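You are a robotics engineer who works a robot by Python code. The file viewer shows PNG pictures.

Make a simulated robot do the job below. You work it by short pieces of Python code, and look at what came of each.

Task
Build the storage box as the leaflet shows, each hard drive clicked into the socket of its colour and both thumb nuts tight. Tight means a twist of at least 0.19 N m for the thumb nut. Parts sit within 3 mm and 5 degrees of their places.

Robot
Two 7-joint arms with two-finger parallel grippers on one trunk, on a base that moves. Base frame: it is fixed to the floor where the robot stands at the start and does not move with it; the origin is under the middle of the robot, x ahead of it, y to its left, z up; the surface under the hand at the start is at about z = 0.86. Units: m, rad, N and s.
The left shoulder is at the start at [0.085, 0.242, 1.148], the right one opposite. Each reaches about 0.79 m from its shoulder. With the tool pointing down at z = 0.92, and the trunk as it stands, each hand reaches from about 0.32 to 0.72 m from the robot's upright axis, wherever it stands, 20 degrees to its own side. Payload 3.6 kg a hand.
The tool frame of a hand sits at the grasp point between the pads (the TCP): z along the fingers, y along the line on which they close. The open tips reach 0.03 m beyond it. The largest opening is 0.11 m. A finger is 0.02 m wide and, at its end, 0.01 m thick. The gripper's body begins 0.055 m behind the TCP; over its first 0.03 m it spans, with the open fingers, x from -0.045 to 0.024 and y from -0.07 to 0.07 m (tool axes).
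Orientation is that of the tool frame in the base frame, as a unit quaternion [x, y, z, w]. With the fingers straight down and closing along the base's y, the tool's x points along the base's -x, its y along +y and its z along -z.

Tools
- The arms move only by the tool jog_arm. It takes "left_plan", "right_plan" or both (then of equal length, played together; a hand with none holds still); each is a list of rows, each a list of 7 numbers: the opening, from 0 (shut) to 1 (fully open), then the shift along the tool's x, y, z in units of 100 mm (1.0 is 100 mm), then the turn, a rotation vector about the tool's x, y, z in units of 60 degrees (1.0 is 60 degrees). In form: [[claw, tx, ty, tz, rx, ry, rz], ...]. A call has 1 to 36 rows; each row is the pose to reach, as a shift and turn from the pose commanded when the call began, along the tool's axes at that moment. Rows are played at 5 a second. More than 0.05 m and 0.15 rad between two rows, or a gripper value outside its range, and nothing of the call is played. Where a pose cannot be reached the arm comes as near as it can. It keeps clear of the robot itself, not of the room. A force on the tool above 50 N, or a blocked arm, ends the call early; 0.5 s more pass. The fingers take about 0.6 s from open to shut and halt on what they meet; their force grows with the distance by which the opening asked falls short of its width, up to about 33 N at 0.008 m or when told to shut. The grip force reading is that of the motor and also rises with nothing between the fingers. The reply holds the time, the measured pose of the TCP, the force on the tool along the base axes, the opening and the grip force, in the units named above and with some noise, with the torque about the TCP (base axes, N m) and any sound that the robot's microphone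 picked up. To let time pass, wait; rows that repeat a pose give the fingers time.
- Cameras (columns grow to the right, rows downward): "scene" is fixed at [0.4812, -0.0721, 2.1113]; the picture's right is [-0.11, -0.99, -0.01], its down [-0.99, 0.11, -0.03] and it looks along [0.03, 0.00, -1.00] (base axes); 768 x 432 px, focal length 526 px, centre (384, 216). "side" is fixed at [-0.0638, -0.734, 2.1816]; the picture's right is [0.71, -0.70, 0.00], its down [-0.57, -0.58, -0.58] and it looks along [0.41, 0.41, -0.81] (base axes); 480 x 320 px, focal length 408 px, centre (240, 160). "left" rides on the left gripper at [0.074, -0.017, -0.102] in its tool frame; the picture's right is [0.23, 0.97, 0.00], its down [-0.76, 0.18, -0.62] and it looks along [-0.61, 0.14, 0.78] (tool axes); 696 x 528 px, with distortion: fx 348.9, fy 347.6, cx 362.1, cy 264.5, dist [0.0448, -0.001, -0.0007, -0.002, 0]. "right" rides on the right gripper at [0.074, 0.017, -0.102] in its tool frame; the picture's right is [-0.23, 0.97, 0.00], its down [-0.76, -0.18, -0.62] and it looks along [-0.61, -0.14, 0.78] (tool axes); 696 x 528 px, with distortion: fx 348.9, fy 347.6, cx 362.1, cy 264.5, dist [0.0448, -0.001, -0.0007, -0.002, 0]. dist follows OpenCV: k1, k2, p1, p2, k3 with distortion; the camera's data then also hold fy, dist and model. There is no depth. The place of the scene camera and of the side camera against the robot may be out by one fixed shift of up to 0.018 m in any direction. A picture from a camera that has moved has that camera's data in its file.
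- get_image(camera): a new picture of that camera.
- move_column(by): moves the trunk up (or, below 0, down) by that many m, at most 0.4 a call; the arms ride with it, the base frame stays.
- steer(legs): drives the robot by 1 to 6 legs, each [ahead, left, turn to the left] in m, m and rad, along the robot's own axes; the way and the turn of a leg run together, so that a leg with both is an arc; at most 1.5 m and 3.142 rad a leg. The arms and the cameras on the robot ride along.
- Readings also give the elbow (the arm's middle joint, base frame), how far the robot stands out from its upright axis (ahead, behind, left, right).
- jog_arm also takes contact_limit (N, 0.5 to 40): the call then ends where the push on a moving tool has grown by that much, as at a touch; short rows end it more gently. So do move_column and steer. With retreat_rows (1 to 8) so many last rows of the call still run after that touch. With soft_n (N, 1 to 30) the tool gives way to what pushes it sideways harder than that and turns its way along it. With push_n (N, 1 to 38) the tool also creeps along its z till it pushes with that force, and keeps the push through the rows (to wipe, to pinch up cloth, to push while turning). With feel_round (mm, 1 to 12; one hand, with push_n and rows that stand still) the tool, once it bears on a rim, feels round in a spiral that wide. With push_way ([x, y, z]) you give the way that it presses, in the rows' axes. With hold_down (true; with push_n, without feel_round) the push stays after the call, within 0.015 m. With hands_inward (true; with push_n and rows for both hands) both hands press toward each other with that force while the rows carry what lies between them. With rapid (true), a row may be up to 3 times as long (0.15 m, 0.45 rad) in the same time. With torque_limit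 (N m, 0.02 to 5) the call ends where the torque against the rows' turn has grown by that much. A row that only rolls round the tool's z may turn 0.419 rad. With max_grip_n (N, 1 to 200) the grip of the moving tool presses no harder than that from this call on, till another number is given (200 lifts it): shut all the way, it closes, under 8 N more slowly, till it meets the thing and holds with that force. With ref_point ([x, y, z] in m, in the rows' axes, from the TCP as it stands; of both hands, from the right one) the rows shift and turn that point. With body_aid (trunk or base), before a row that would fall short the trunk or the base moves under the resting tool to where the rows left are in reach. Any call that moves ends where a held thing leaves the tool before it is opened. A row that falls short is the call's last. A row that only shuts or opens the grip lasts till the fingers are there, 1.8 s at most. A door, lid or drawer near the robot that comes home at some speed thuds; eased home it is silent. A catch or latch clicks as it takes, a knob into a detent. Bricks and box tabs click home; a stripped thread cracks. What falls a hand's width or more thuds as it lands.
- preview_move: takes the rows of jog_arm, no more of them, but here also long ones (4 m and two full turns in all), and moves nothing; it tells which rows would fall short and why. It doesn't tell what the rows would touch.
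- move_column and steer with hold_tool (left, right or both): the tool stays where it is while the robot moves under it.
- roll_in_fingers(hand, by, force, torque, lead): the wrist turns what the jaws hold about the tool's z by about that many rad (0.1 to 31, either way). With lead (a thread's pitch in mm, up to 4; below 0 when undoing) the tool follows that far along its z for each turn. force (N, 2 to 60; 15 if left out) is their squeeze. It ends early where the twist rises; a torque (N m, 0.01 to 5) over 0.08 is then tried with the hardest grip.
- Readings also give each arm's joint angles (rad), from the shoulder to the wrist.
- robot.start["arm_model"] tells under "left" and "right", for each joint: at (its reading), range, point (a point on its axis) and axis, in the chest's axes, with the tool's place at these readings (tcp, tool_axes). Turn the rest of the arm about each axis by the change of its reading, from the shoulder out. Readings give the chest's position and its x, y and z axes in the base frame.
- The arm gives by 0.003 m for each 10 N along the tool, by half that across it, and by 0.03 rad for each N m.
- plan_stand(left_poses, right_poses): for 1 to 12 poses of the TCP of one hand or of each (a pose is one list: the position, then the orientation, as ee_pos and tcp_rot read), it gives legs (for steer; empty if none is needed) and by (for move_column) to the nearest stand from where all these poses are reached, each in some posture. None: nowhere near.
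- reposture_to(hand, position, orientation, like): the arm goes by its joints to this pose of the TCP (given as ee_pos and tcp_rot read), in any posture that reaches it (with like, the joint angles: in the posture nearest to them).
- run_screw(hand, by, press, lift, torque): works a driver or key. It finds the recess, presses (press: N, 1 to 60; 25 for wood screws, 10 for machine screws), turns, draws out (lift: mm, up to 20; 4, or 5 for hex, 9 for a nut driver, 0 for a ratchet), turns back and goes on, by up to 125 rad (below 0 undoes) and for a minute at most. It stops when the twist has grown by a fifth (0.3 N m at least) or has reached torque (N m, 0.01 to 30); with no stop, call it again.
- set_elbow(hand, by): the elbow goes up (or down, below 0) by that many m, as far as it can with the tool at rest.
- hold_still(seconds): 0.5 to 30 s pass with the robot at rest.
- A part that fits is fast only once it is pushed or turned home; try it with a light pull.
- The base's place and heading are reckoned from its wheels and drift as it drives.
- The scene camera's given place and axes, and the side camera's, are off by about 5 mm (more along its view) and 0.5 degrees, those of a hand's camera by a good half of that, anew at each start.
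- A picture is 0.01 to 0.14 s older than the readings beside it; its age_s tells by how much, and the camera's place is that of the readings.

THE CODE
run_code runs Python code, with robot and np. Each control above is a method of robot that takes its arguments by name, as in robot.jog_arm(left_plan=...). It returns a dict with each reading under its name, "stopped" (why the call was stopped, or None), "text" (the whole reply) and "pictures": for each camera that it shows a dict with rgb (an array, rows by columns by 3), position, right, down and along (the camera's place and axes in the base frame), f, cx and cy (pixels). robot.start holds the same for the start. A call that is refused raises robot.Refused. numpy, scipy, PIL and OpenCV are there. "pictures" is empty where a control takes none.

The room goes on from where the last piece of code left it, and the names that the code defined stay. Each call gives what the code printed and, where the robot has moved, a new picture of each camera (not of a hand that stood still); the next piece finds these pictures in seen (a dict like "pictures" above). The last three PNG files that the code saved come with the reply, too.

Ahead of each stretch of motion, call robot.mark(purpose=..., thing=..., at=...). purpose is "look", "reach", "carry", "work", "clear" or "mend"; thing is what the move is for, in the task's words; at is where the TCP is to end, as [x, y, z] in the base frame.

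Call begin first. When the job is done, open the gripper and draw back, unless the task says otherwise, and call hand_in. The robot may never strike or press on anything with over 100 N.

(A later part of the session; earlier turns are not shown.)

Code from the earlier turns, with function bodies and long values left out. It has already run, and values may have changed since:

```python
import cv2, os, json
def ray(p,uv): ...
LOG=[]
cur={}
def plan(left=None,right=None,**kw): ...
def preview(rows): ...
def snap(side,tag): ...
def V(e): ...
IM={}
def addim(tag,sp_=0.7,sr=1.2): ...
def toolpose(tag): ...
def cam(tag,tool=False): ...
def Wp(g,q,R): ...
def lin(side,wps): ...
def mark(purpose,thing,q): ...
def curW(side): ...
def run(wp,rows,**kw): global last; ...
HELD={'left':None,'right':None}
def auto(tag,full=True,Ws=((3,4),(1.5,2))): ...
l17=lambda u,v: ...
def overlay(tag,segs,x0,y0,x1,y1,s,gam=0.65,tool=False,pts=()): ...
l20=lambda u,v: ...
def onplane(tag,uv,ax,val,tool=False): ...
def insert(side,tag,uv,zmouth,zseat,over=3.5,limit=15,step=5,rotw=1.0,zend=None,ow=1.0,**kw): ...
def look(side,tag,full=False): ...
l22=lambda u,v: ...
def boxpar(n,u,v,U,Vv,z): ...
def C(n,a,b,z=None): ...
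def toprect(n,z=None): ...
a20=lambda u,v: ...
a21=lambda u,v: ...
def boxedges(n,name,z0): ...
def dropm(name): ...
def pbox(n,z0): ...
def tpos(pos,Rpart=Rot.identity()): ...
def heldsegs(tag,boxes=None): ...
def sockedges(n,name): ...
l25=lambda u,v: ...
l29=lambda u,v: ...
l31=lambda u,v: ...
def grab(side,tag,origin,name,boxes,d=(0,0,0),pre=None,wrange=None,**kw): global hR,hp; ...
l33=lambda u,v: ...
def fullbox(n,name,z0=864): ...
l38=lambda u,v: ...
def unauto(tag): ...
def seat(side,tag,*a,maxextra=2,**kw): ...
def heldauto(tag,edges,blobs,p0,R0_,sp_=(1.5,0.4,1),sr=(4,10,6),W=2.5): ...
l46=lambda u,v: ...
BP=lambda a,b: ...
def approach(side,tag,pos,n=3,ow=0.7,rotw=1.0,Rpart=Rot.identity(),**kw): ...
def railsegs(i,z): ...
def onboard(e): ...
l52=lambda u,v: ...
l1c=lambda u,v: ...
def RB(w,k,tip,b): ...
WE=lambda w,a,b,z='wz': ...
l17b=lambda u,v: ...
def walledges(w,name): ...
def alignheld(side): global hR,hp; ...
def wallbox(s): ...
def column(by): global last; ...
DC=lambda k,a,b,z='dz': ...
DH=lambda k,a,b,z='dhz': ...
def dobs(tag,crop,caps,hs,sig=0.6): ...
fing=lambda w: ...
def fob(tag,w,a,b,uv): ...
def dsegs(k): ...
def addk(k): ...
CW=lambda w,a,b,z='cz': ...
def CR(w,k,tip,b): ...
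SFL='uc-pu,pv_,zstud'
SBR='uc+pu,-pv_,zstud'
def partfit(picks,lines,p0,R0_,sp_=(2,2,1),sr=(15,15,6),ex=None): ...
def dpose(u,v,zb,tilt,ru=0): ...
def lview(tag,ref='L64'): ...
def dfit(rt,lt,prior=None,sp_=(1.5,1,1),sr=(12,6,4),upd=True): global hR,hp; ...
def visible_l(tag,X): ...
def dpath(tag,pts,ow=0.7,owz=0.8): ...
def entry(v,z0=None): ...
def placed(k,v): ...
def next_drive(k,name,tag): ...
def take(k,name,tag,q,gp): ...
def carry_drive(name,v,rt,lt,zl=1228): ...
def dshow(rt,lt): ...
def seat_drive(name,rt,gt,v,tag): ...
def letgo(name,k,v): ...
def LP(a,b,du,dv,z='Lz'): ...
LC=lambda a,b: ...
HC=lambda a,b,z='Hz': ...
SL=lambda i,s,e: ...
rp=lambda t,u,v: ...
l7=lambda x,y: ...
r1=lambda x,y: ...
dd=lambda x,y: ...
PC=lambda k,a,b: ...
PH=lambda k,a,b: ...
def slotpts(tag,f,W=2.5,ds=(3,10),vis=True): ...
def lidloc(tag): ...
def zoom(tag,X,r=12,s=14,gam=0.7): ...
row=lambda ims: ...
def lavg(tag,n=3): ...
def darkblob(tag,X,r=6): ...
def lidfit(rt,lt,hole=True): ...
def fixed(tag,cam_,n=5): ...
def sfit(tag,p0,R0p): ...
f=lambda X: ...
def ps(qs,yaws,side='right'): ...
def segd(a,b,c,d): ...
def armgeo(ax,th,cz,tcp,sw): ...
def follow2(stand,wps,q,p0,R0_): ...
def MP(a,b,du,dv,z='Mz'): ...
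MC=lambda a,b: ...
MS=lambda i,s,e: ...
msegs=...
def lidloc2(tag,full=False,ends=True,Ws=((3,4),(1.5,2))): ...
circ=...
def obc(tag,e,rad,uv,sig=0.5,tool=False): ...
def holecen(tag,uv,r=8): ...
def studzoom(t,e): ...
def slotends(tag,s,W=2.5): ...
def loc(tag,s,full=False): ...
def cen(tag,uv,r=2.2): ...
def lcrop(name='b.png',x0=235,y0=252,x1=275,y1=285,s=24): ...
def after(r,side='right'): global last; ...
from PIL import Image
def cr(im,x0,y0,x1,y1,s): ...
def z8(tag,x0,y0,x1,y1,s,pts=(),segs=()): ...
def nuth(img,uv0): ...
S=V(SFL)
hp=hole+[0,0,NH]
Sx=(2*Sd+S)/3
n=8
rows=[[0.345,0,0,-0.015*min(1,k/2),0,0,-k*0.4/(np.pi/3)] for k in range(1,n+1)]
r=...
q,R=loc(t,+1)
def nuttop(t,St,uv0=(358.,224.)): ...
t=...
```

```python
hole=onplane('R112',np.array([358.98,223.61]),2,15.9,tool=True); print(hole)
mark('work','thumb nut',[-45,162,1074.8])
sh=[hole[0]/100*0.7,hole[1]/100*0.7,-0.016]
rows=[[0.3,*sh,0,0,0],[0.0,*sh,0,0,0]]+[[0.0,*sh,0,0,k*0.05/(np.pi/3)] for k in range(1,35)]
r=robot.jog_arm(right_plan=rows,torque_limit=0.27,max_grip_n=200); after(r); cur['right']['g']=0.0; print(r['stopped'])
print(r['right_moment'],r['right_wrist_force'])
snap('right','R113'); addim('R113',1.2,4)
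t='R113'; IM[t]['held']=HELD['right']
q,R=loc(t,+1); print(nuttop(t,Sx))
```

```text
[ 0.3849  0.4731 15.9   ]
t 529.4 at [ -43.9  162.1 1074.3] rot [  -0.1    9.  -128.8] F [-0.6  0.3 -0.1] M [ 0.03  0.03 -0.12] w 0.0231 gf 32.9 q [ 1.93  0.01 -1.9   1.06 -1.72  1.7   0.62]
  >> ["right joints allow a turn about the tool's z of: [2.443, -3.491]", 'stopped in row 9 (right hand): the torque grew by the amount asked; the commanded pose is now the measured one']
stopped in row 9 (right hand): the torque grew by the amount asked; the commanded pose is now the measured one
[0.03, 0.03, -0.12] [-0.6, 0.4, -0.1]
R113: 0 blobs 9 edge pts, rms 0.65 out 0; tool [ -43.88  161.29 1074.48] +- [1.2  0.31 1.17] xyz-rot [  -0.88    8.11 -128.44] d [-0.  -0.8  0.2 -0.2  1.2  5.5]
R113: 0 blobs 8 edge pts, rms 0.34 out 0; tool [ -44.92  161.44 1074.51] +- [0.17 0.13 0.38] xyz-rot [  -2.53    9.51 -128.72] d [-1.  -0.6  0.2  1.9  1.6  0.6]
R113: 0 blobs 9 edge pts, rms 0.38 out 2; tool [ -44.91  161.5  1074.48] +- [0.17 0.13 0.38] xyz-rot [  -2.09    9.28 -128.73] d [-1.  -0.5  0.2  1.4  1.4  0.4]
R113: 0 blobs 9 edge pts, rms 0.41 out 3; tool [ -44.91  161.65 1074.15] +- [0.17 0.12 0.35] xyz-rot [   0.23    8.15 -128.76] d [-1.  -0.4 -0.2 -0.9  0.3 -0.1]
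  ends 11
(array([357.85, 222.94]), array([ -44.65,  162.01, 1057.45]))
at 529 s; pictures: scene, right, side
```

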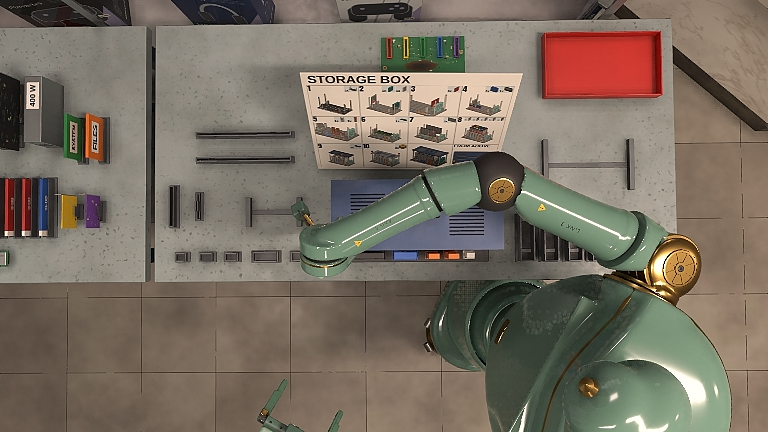

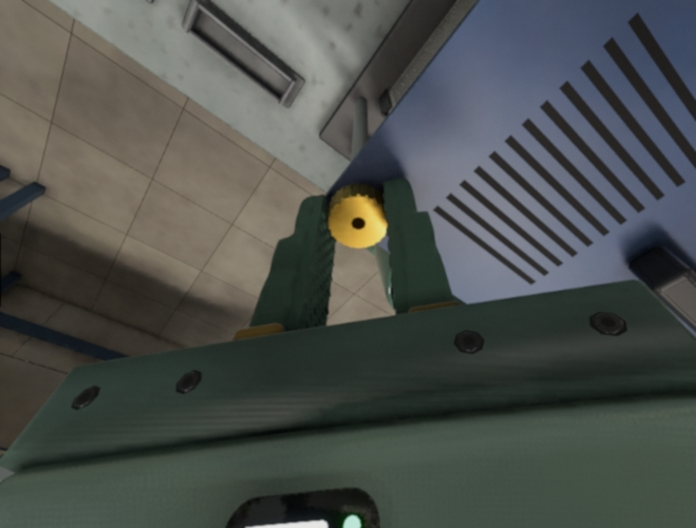

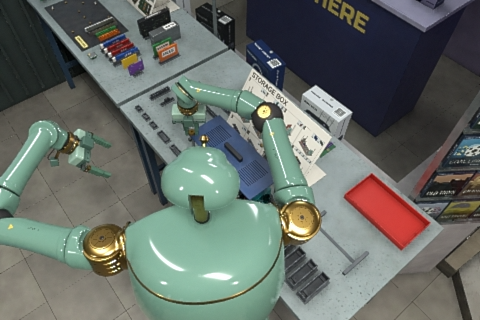

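```python
for r_ in LOG[-17:]:
    print(r_.get('time_s'),r_['right_moment'],r_['right_wrist_force'],r_['right_width'],round(r_['right_joint angles'][6],3),(r_['stopped'] or '')[:60])
print(LOG[-1]['text'])
Image.fromarray(np.vstack([np.hstack([overlay(t_,[],315,175,405,265,6,gam=0.8) for t_ in ts]) for ts in (('R112','R113'),('R101','R102'))])).save('a.png')
```

```text
293.6 [0.0, 0.02, -0.01] [-0.8, -0.3, 1.9] 0.0233 -0.541 stopped in row 5 (right hand): the force on the tool changed
295.9 [-0.09, -0.05, 0.04] [0.5, -1.5, 3.0] 0.0236 2.306 
350.5 [-0.02, 0.02, 0.0] [-0.1, 0.6, -0.7] 0.0375 2.62 
395.7 [0.01, 0.01, 0.0] [-0.7, 0.2, -0.9] 0.0371 1.883 it turns too hard, or the strokes slip, at about 0.24 N m
399.3 [-0.01, 0.0, -0.1] [1.0, 2.5, 1.0] 0.0234 2.147 stopped in row 10 (right hand): the torque grew by the amoun
400.6 [0.01, 0.0, 0.01] [0.3, -0.1, 0.3] 0.0423 2.108 
404.7 [0.0, 0.0, 0.04] [-0.7, -0.5, -1.3] 0.0438 -0.105 
406.5 [-0.01, 0.0, 0.01] [-0.3, -0.1, 0.5] 0.0544 0.03 
408.1 [-0.02, -0.02, 0.04] [-0.3, -0.8, -0.3] 0.0397 0.065 
408.9 [-0.03, -0.05, 0.03] [0.6, -0.3, 0.8] 0.0237 0.065 
414.1 [-0.03, 0.01, 0.01] [0.4, 0.9, -0.7] 0.0237 -0.78 
416.6 [-0.02, 0.0, 0.02] [-3.1, -1.5, -1.5] 0.0237 -0.752 stopped in row 8 (right hand): the force on the tool changed
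418.6 [-0.01, 0.03, -0.01] [-0.9, 0.1, 2.7] 0.0237 2.218 
483.8 [-0.01, 0.01, -0.02] [0.2, 0.4, -0.5] 0.038 2.948 
485.9 [0.02, 0.0, 0.0] [1.8, -0.3, 1.2] 0.038 -0.227 
526.2 [0.02, -0.03, -0.01] [0.2, -0.4, -0.3] 0.0375 0.363 
529.4 [0.03, 0.03, -0.12] [-0.6, 0.4, -0.1] 0.0231 0.623 stopped in row 9 (right hand): the torque grew by the amount
time_s: 529.4
left_ee_pos: [0.1872, 0.1091, 1.1069]
left_tcp_rot: [0.292, 0.892, -0.107, 0.328]
left_wrist_force: [0.0, 0.5, 0.1]
left_moment: [-0.01, -0.01, -0.01]
left_width: 0.1099
left_gripper_force: 0.0
left_joint angles: [1.531, 1.278, -1.321, 1.773, 2.651, -1.611, -0.632]
left_elbow: [-0.1572, 0.0328, 1.2195]
right_ee_pos: [0.4878, 0.015, 1.0734]
right_tcp_rot: [0.926, 0.377, 0.004, -0.002]
right_wrist_force: [-0.6, 0.4, -0.1]
right_moment: [0.03, 0.03, -0.12]
right_width: 0.0231
right_gripper_force: 32.9
right_joint angles: [1.927, 0.014, -1.897, 1.063, -1.721, 1.698, 0.623]
right_elbow: [0.5572, -0.2657, 1.3002]
right joints allow a turn about the tool's z of: [2.443, -3.491]
trunk travel left (down, up): [-0.346, 0.417]
robot x, y, heading: [0.1623, -0.4305, 0.932]
stands out: [0.645, 0.319, 0.599, 0.303]
chest position: [0.186, -0.3949, 1.2335]
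chest axes: [[0.5922, 0.7982, -0.11], [-0.8031, 0.5958, -0.0003], [0.0653, 0.0886, 0.9939]]
stopped in row 9 (right hand): the torque grew by the amount asked; the commanded pose is now the measured one
at 529 s; pictures: a.png
```

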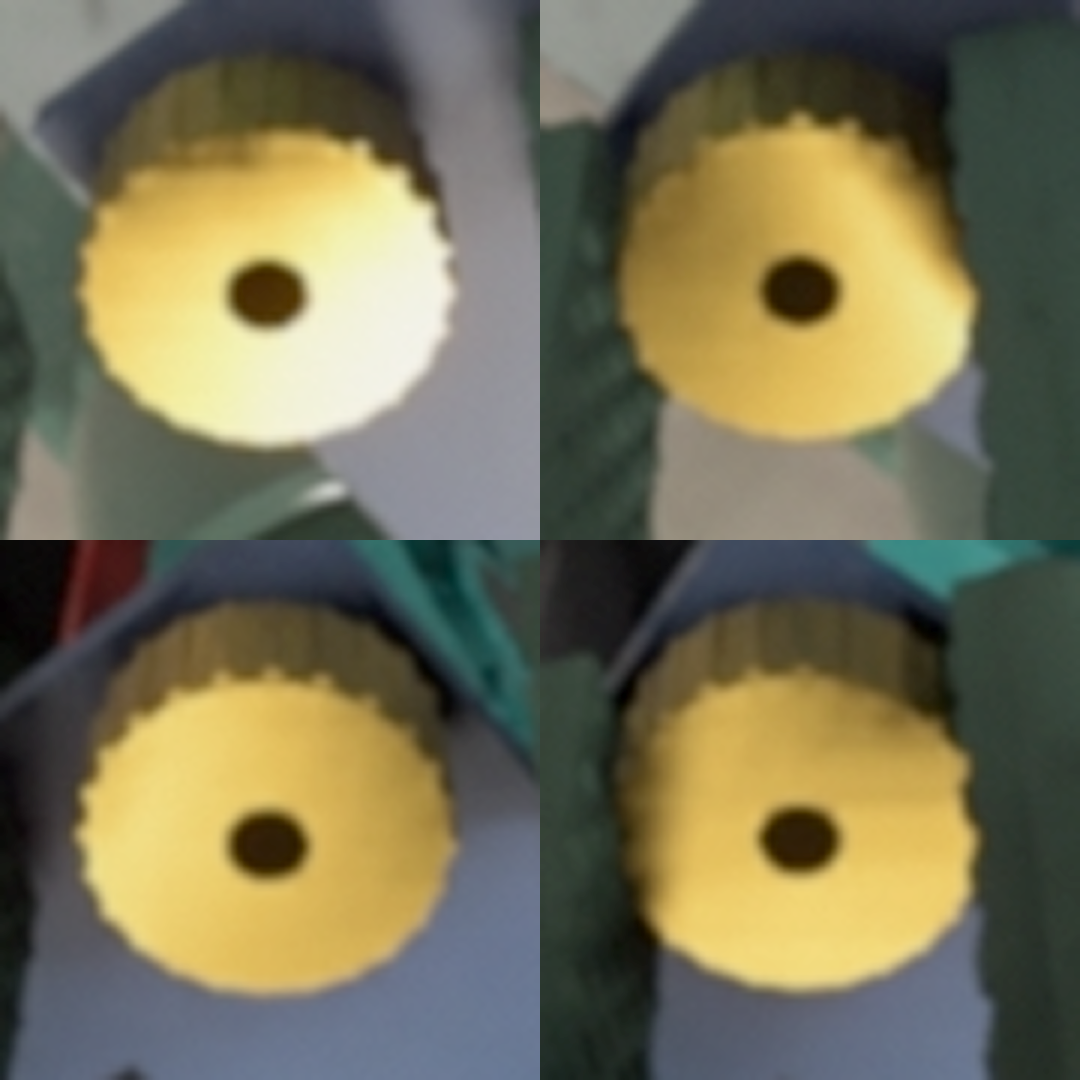

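```python
rows=[[0.0,0,0,0,0,0,a/(np.pi/3)] for a in (0.03,0.06,0.085,0.085,0.085)]
r=robot.jog_arm(right_plan=rows); after(r); cur['right']['g']=0.0; print(r['stopped'])
print(r['right_moment'],r['right_wrist_force'])
snap('right','R114'); addim('R114',1.2,4)
Image.fromarray(np.hstack([overlay(t_,[],315,175,405,265,6,gam=0.8) for t_ in ('R113','R114')])).save('a.png')
```

```text
t 530.4 at [ -43.9  161.7 1074.1] rot [   0.6   10.6 -133. ] F [-0.6  3.5 -0.3] M [ 0.   -0.01  0.13] w 0.0231 gf 33.3 q [ 1.93  0.02 -1.9   1.07 -1.72  1.7   0.7 ]
  >> ["right joints allow a turn about the tool's z of: [2.269, -3.665]"]
None
[0.0, -0.01, 0.13] [-0.2, 3.5, -0.3]
at 530 s; pictures: scene, right, side, a.png
```

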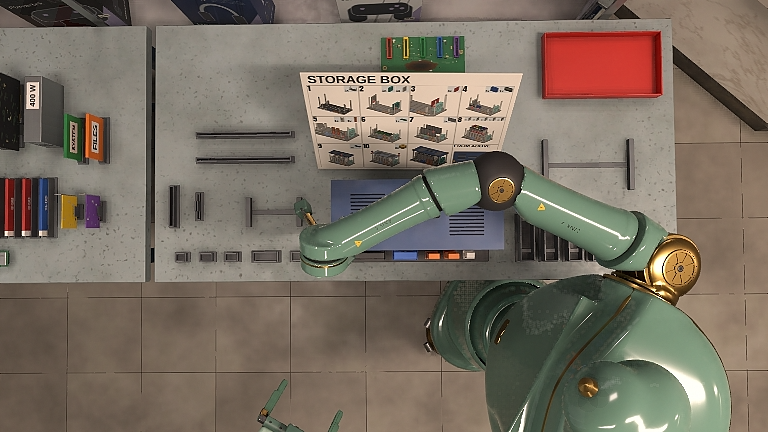

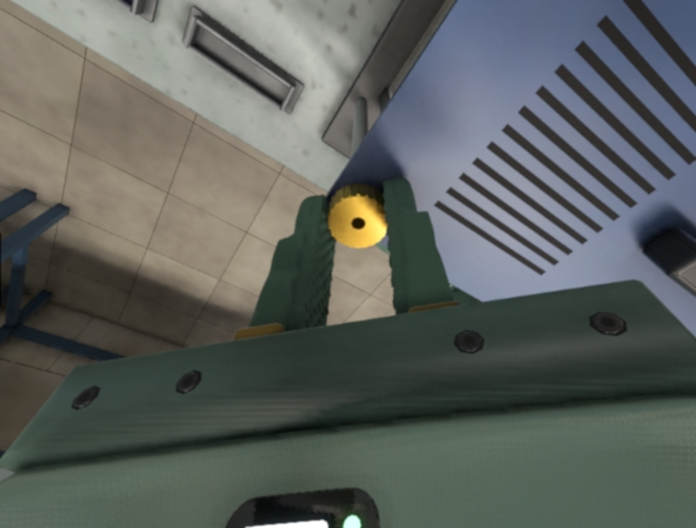

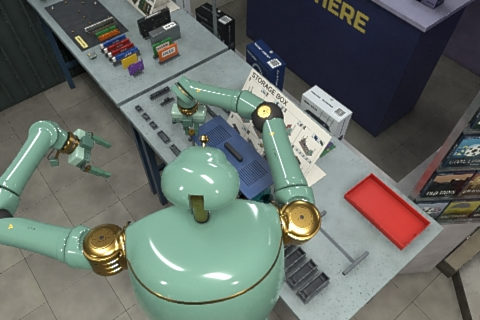

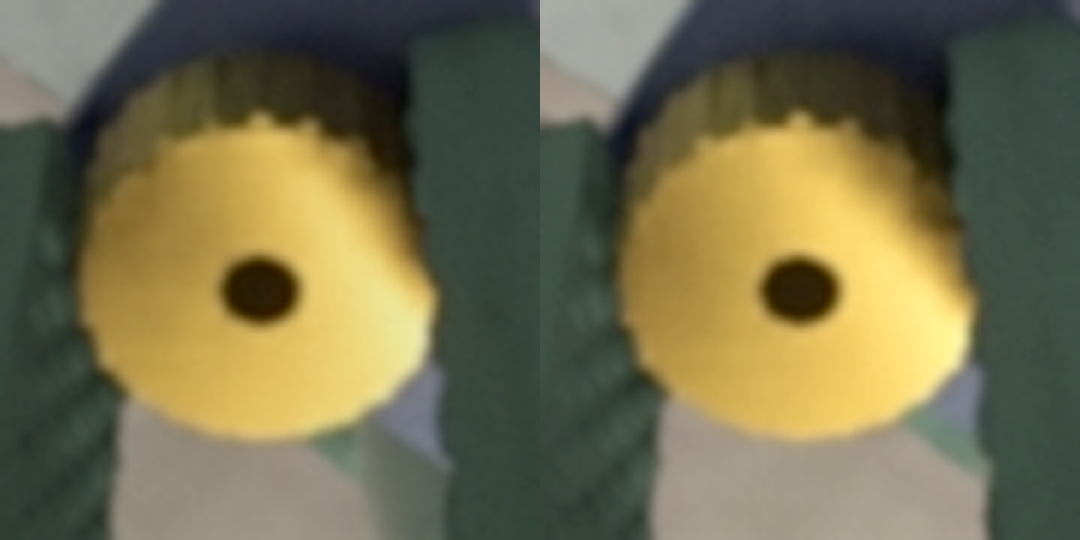

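```python
r=robot.hold_still(seconds=1.0); LOG.append(r)
print(r['time_s'],r['right_moment'],r['right_wrist_force'],r['right_joint angles'])
r=robot.hold_still(seconds=1.0); LOG.append(r)
print(r['time_s'],r['right_moment'],r['right_wrist_force'],r['right_joint angles'])
print(r['text'])
```

```text
531.4 [0.04, -0.01, 0.1] [-0.7, 4.2, 0.2] [1.927, 0.016, -1.895, 1.066, -1.724, 1.7, 0.703]
532.4 [0.02, -0.04, 0.09] [-0.2, 3.5, 0.8] [1.927, 0.016, -1.895, 1.066, -1.724, 1.7, 0.703]
time_s: 532.4
left_ee_pos: [0.185, 0.1081, 1.1067]
left_tcp_rot: [0.292, 0.892, -0.107, 0.328]
left_wrist_force: [-0.5, 0.0, 0.5]
left_mean force: [-0.05, -0.11, -0.21]
left_moment: [-0.01, -0.03, 0.01]
left_width: 0.1099
left_gripper_force: 0.1
left_joint angles: [1.531, 1.278, -1.321, 1.773, 2.651, -1.611, -0.632]
left_elbow: [-0.1572, 0.0328, 1.2195]
right_ee_pos: [0.4877, 0.015, 1.0734]
right_tcp_rot: [0.94, 0.342, 0.005, -0.002]
right_wrist_force: [-0.2, 3.5, 0.8]
right_mean force: [-0.03, 3.78, 0.13]
right_moment: [0.02, -0.04, 0.09]
right_width: 0.0231
right_gripper_force: 32.9
right_joint angles: [1.927, 0.016, -1.895, 1.066, -1.724, 1.7, 0.703]
right_elbow: [0.555, -0.2673, 1.2958]
trunk travel left (down, up): [-0.346, 0.417]
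robot x, y, heading: [0.1623, -0.4305, 0.932]
stands out: [0.642, 0.319, 0.599, 0.302]
chest position: [0.186, -0.3945, 1.2335]
chest axes: [[0.5922, 0.7982, -0.1104], [-0.8032, 0.5958, -0.0005], [0.0653, 0.089, 0.9939]]
at 532 s; pictures: scene, side
```

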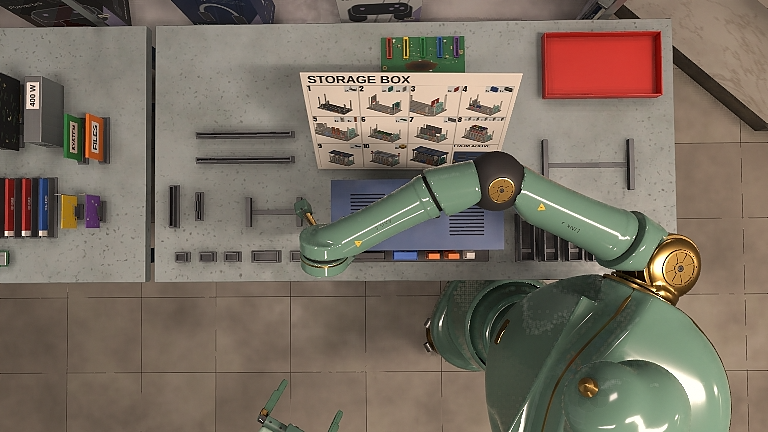

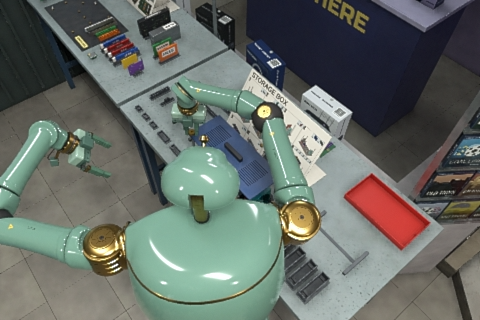

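```python
rows=[[0.0,0,0,0,0,0,k*0.02/(np.pi/3)] for k in range(1,21)]
r=robot.jog_arm(right_plan=rows,torque_limit=0.17); after(r); cur['right']['g']=0.0; print(r['stopped'])
print(r['right_moment'],r['right_wrist_force'],r['right_joint angles'])
snap('right','R115'); addim('R115',1.2,4)
Image.fromarray(np.hstack([overlay(t_,[],315,175,405,265,6,gam=0.8) for t_ in ('R114','R115')])).save('a.png')
```

```text
t 533.3 at [ -44.   161.9 1074.3] rot [   1.1   10.1 -133.7] F [-1.3  0.9 -0.1] M [-0.02  0.04 -0.03] w 0.0231 gf 32.9 q [ 1.92  0.01 -1.9   1.06 -1.72  1.7   0.71]
  >> ["right joints allow a turn about the tool's z of: [2.269, -3.665]", 'stopped in row 3 (right hand): the torque grew by the amount asked; the commanded pose is now the measured one']
stopped in row 3 (right hand): the torque grew by the amount asked; the commanded pose is now the measured one
[-0.02, 0.04, -0.03] [-1.2, 1.0, -0.1] [1.925, 0.012, -1.895, 1.063, -1.724, 1.7, 0.712]
at 533 s; pictures: scene, side, a.png
```

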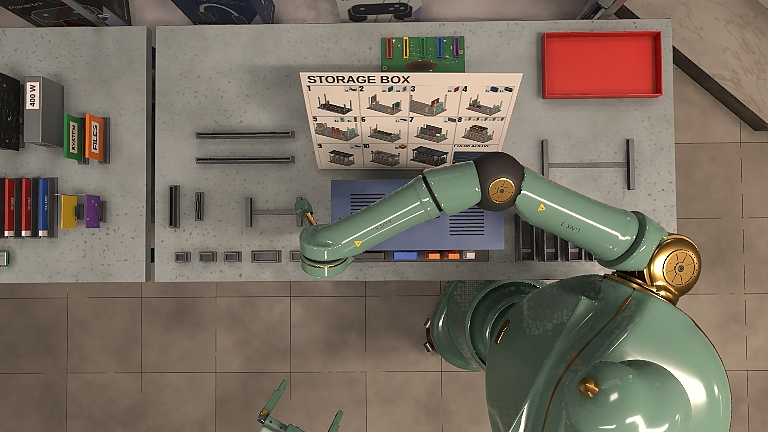

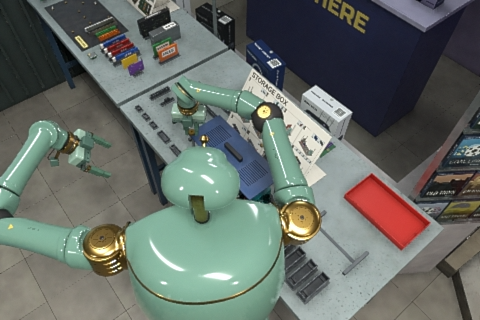

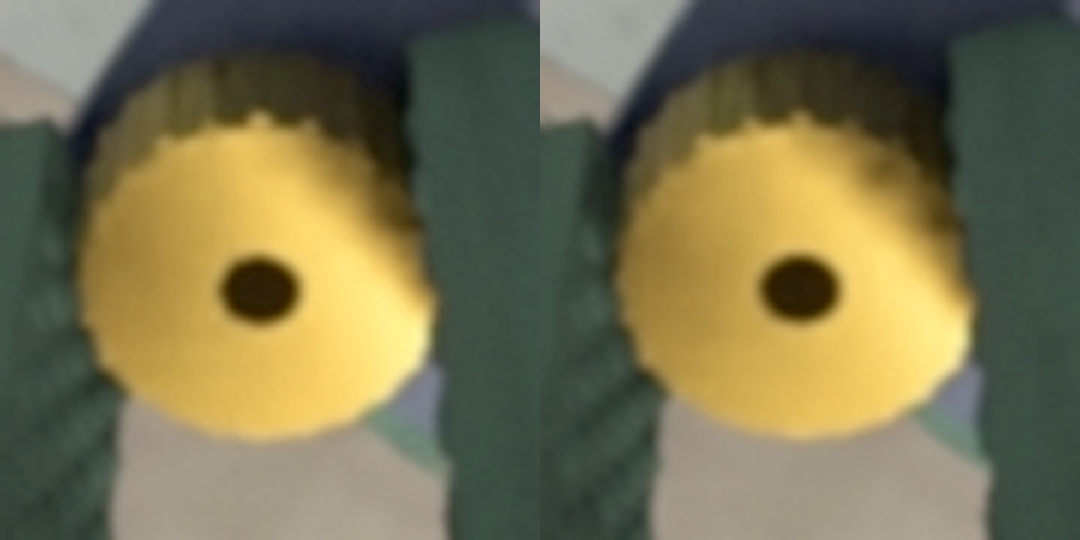

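```python
q0,R0w=curW('right')
path=[(0.55,[q0[0],q0[1],1125],R0w),(0.8,[-150,95,1165],-120)]
wp,rows=plan(right=[Wp(*w) for w in path],blend=0.025)
w0=(0.38,cur['right']['p'].copy(),cur['right']['R'])
ws=[w0]+[(max(g,0.4),p,R_) for g,p,R_ in wp['right']]
wp,rows=lin('right',ws)
t_=preview(rows); print(t_,len(ws))
if 'every row' in t_:
    mark('clear','thumb nut',path[-1][1])
    r=run(wp,rows); snap('right','R116'); addim('R116',1.5,4)
    fixed('S116','scene'); fixed('D116','side')
    Image.fromarray(overlay('S116',msegs,315,160,525,275,5,gam=0.8,pts=[V(SFL)+[0,0,6.5],V(SBR)+[0,0,6.5]])).save('a.png')
    ims=np.mean([robot.get_image(camera='left')['pictures']['left']['rgb'].astype(float) for _ in range(6)],0).astype(np.uint8)
    Image.fromarray(ims).save('b.png')
    lcrop('c.png',225,150,445,330,5)
```

```text
every row is in reach 8
right t=536.1 stop=None at [-151.8   93.7 1166.9] err [-1.9 -1.3  1.9] rot [-0.7 -0.9  1.2] F [-0.2  0.6  0.1] M [-0.03 -0.04 -0.06] w 88.1 gf 0.1
   q [ 2.14 -0.01 -1.75  1.37 -1.65  1.81  0.76]
at 536 s; pictures: scene, right, side, a.png, b.png, c.png
```

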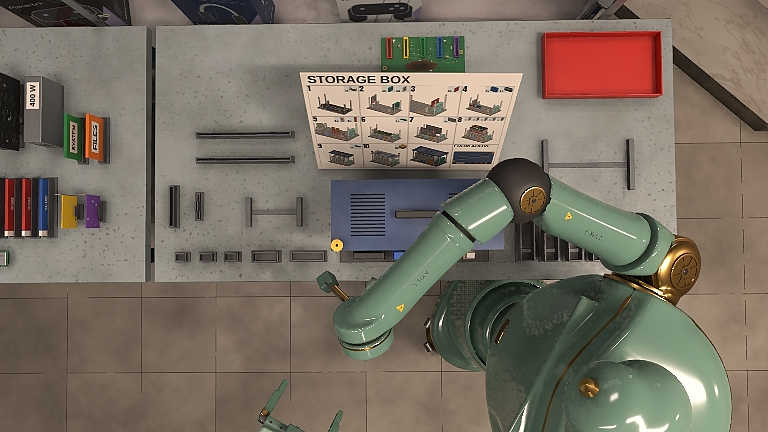

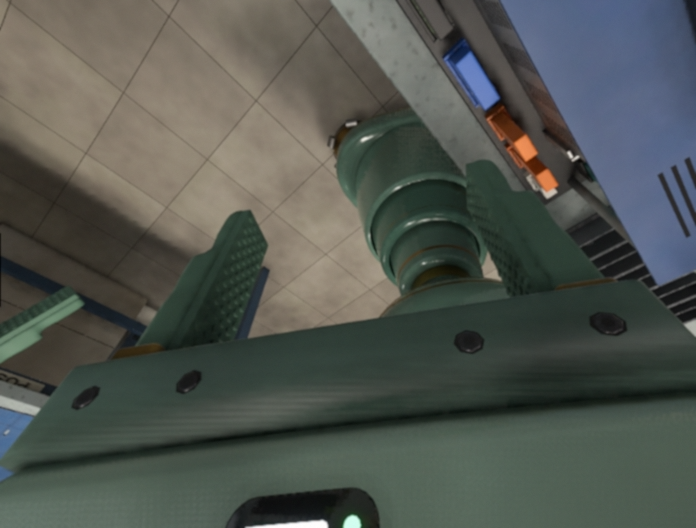

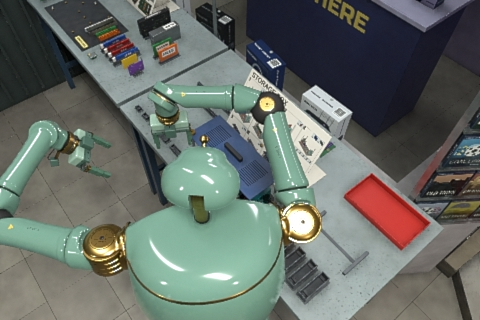

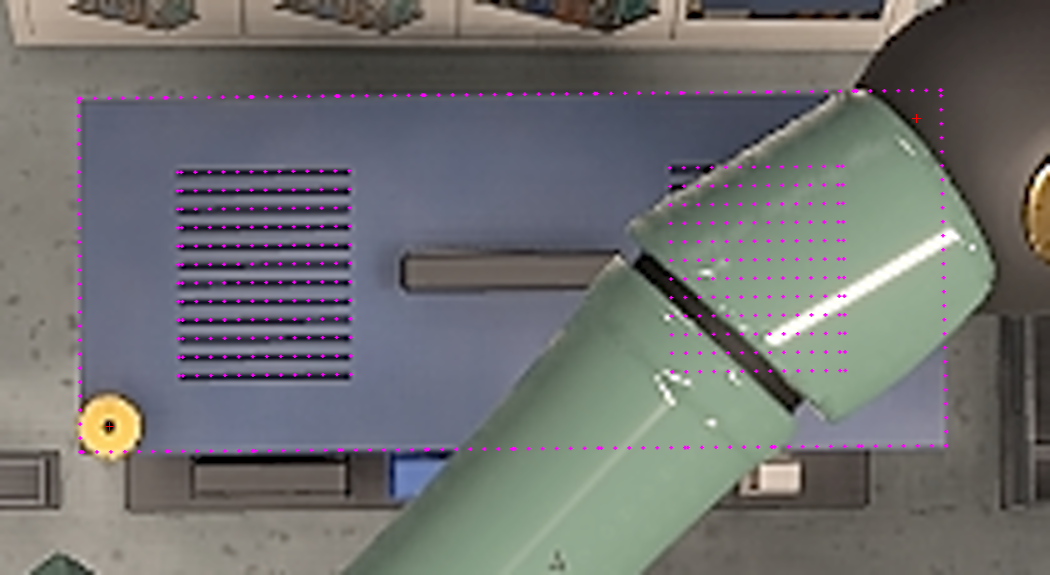

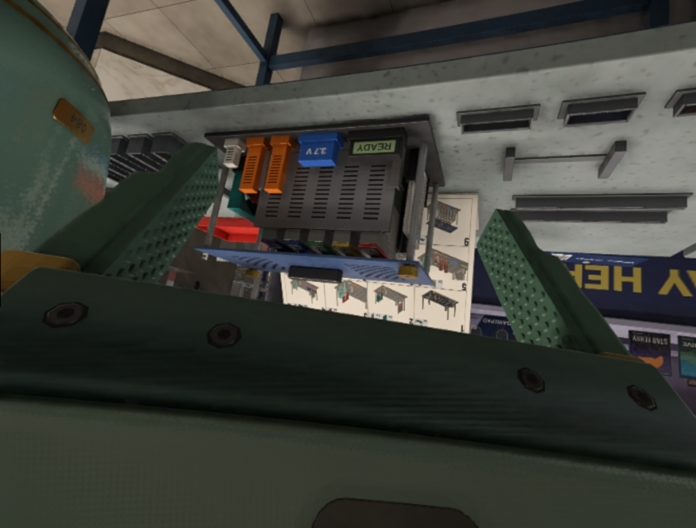

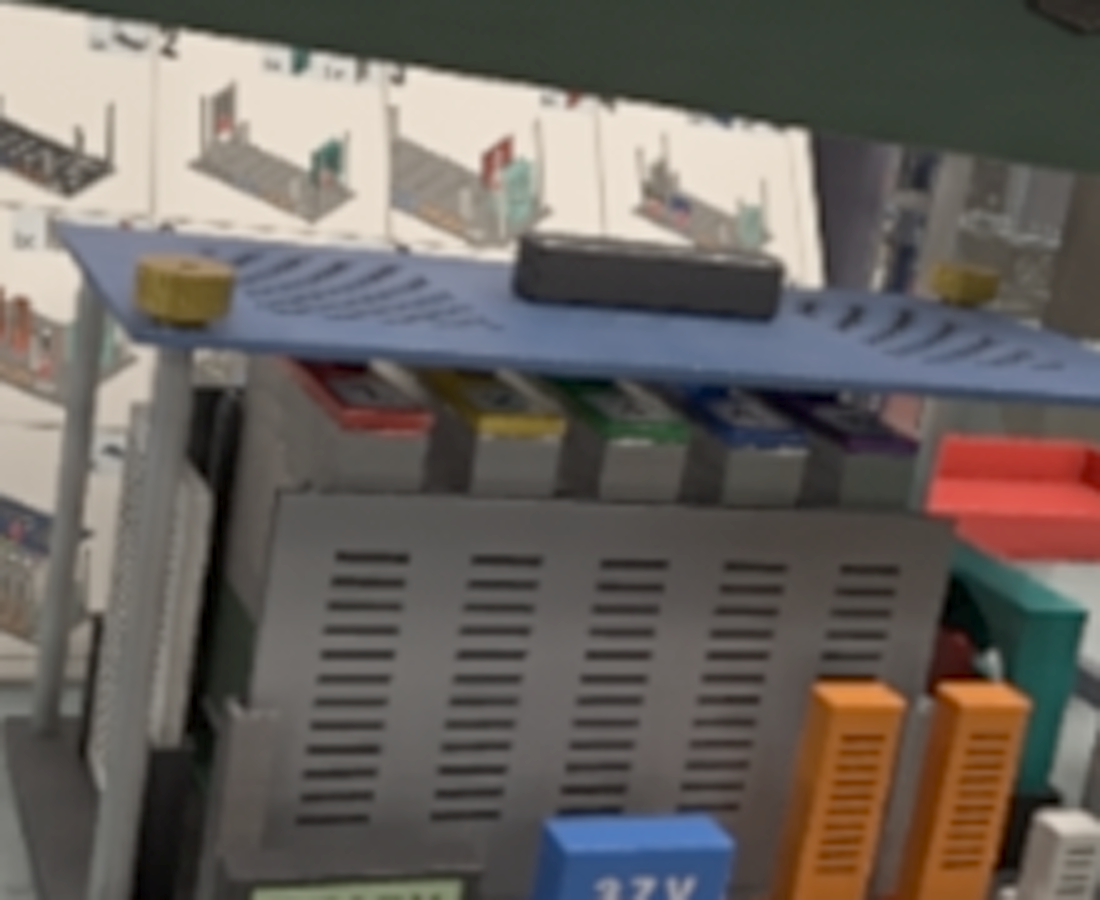

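```python
a=robot.start['pictures']['scene']['rgb']; b=IM['S116']['rgb']
up=lambda im,s:cv2.resize(im,None,fx=s,fy=s,interpolation=cv2.INTER_CUBIC)
Image.fromarray(np.vstack([up(a[:300],2),up(b[:300],2)])).save('a.png')
a=robot.start['pictures']['side']['rgb']; b=IM['D116']['rgb']
Image.fromarray(np.vstack([up(a,2),up(b,2)])).save('b.png')
lcrop('c.png',195,105,455,295,5)
print([ (r_.get('time_s'),l) for r_ in LOG for l in r_.get('text','').split('\n') if 'heard' in l])
```

```text
[(57.7, 'heard: snap'), (70.4, 'heard: snap'), (79.9, 'heard: snap'), (94.5, 'heard: snap'), (109.7, 'heard: snap'), (122.5, 'heard: snap'), (191.4, 'heard: snap'), (207.4, 'heard: snap'), (225.9, 'heard: snap'), (242.2, 'heard: snap'), (258.4, 'heard: snap')]
at 536 s; pictures: a.png, b.png, c.png
```

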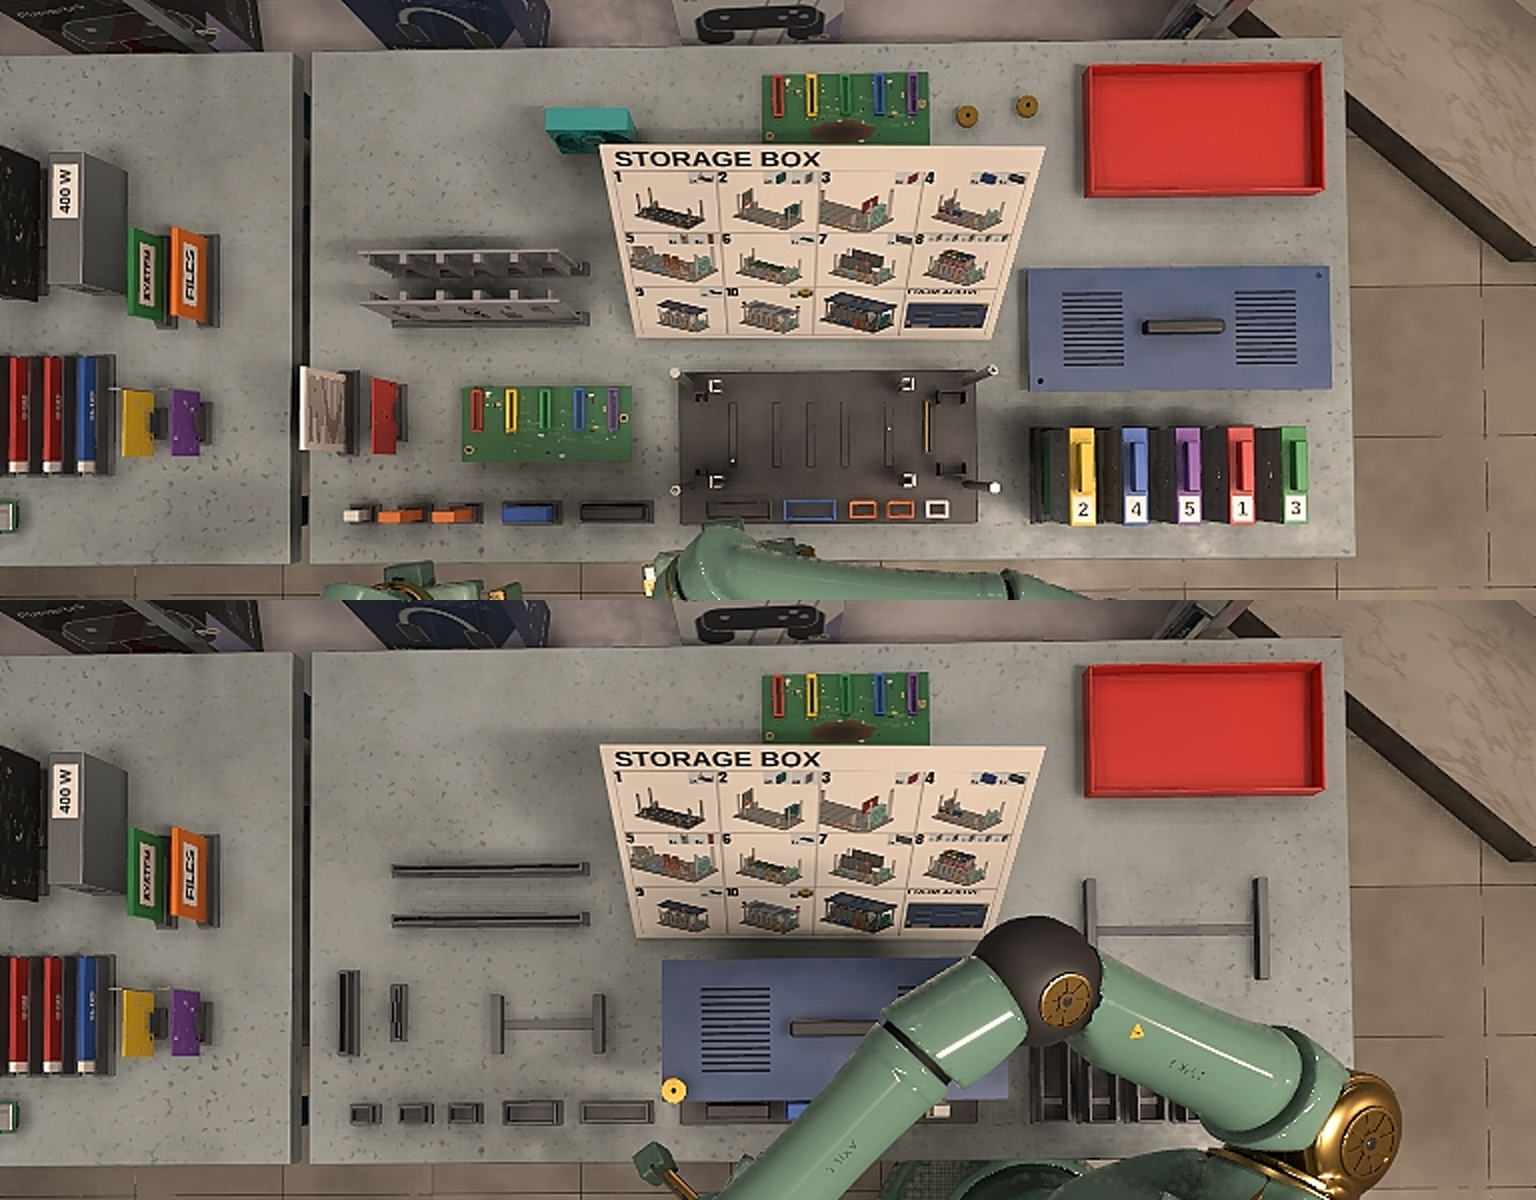

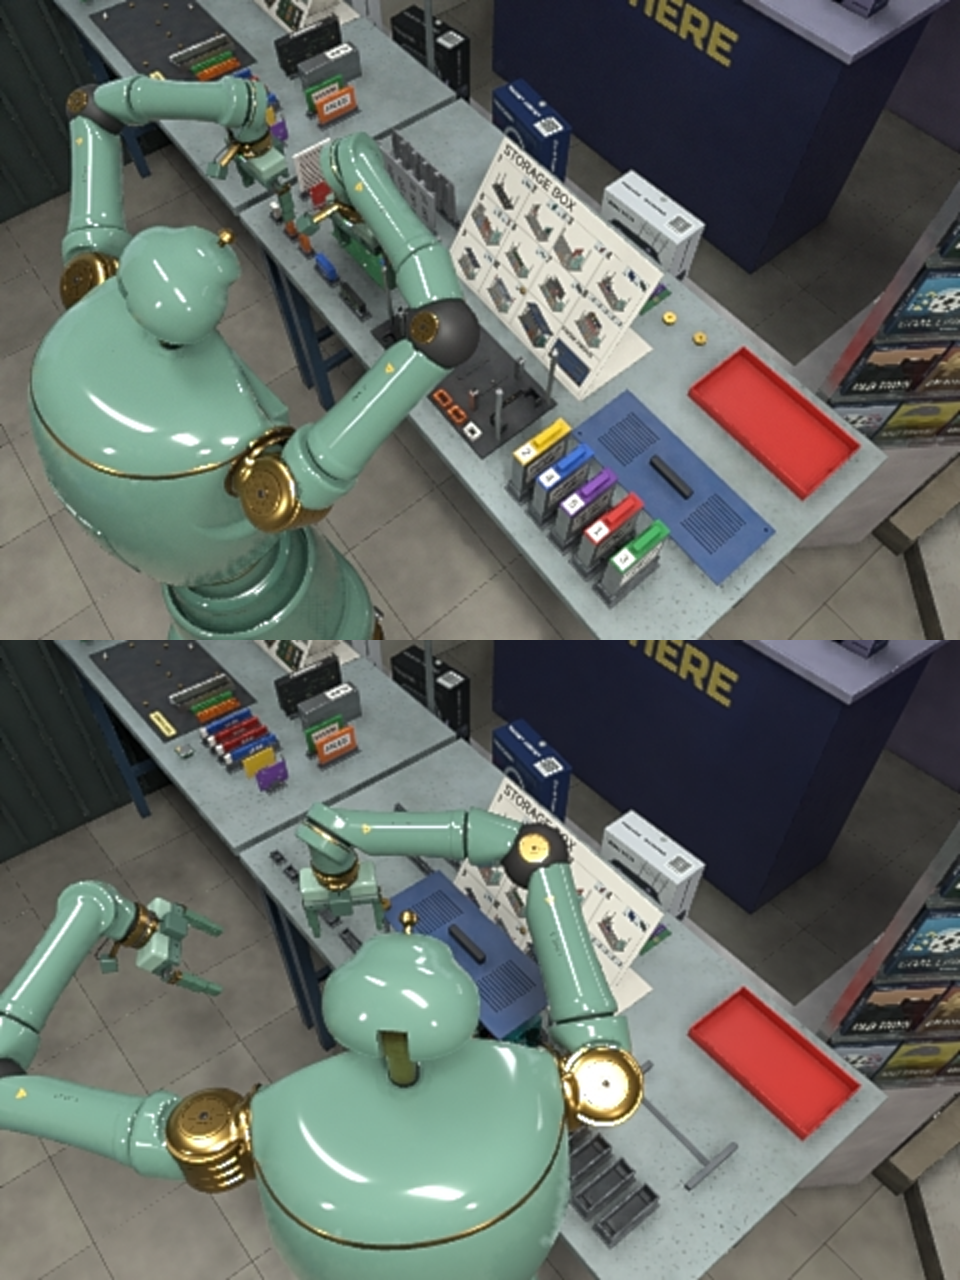

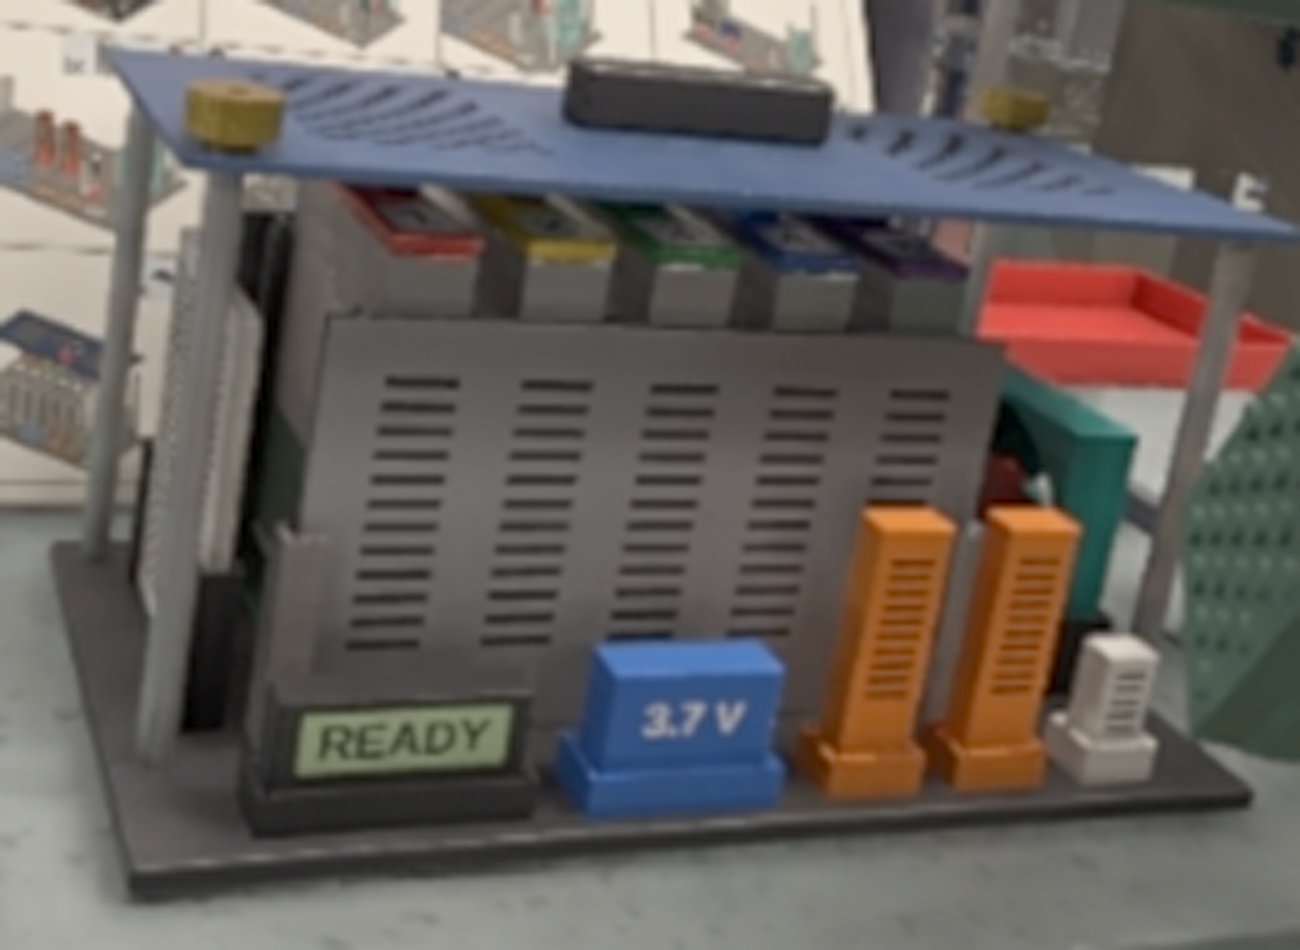

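Request:
hand_in()

```text
Handed in.
```

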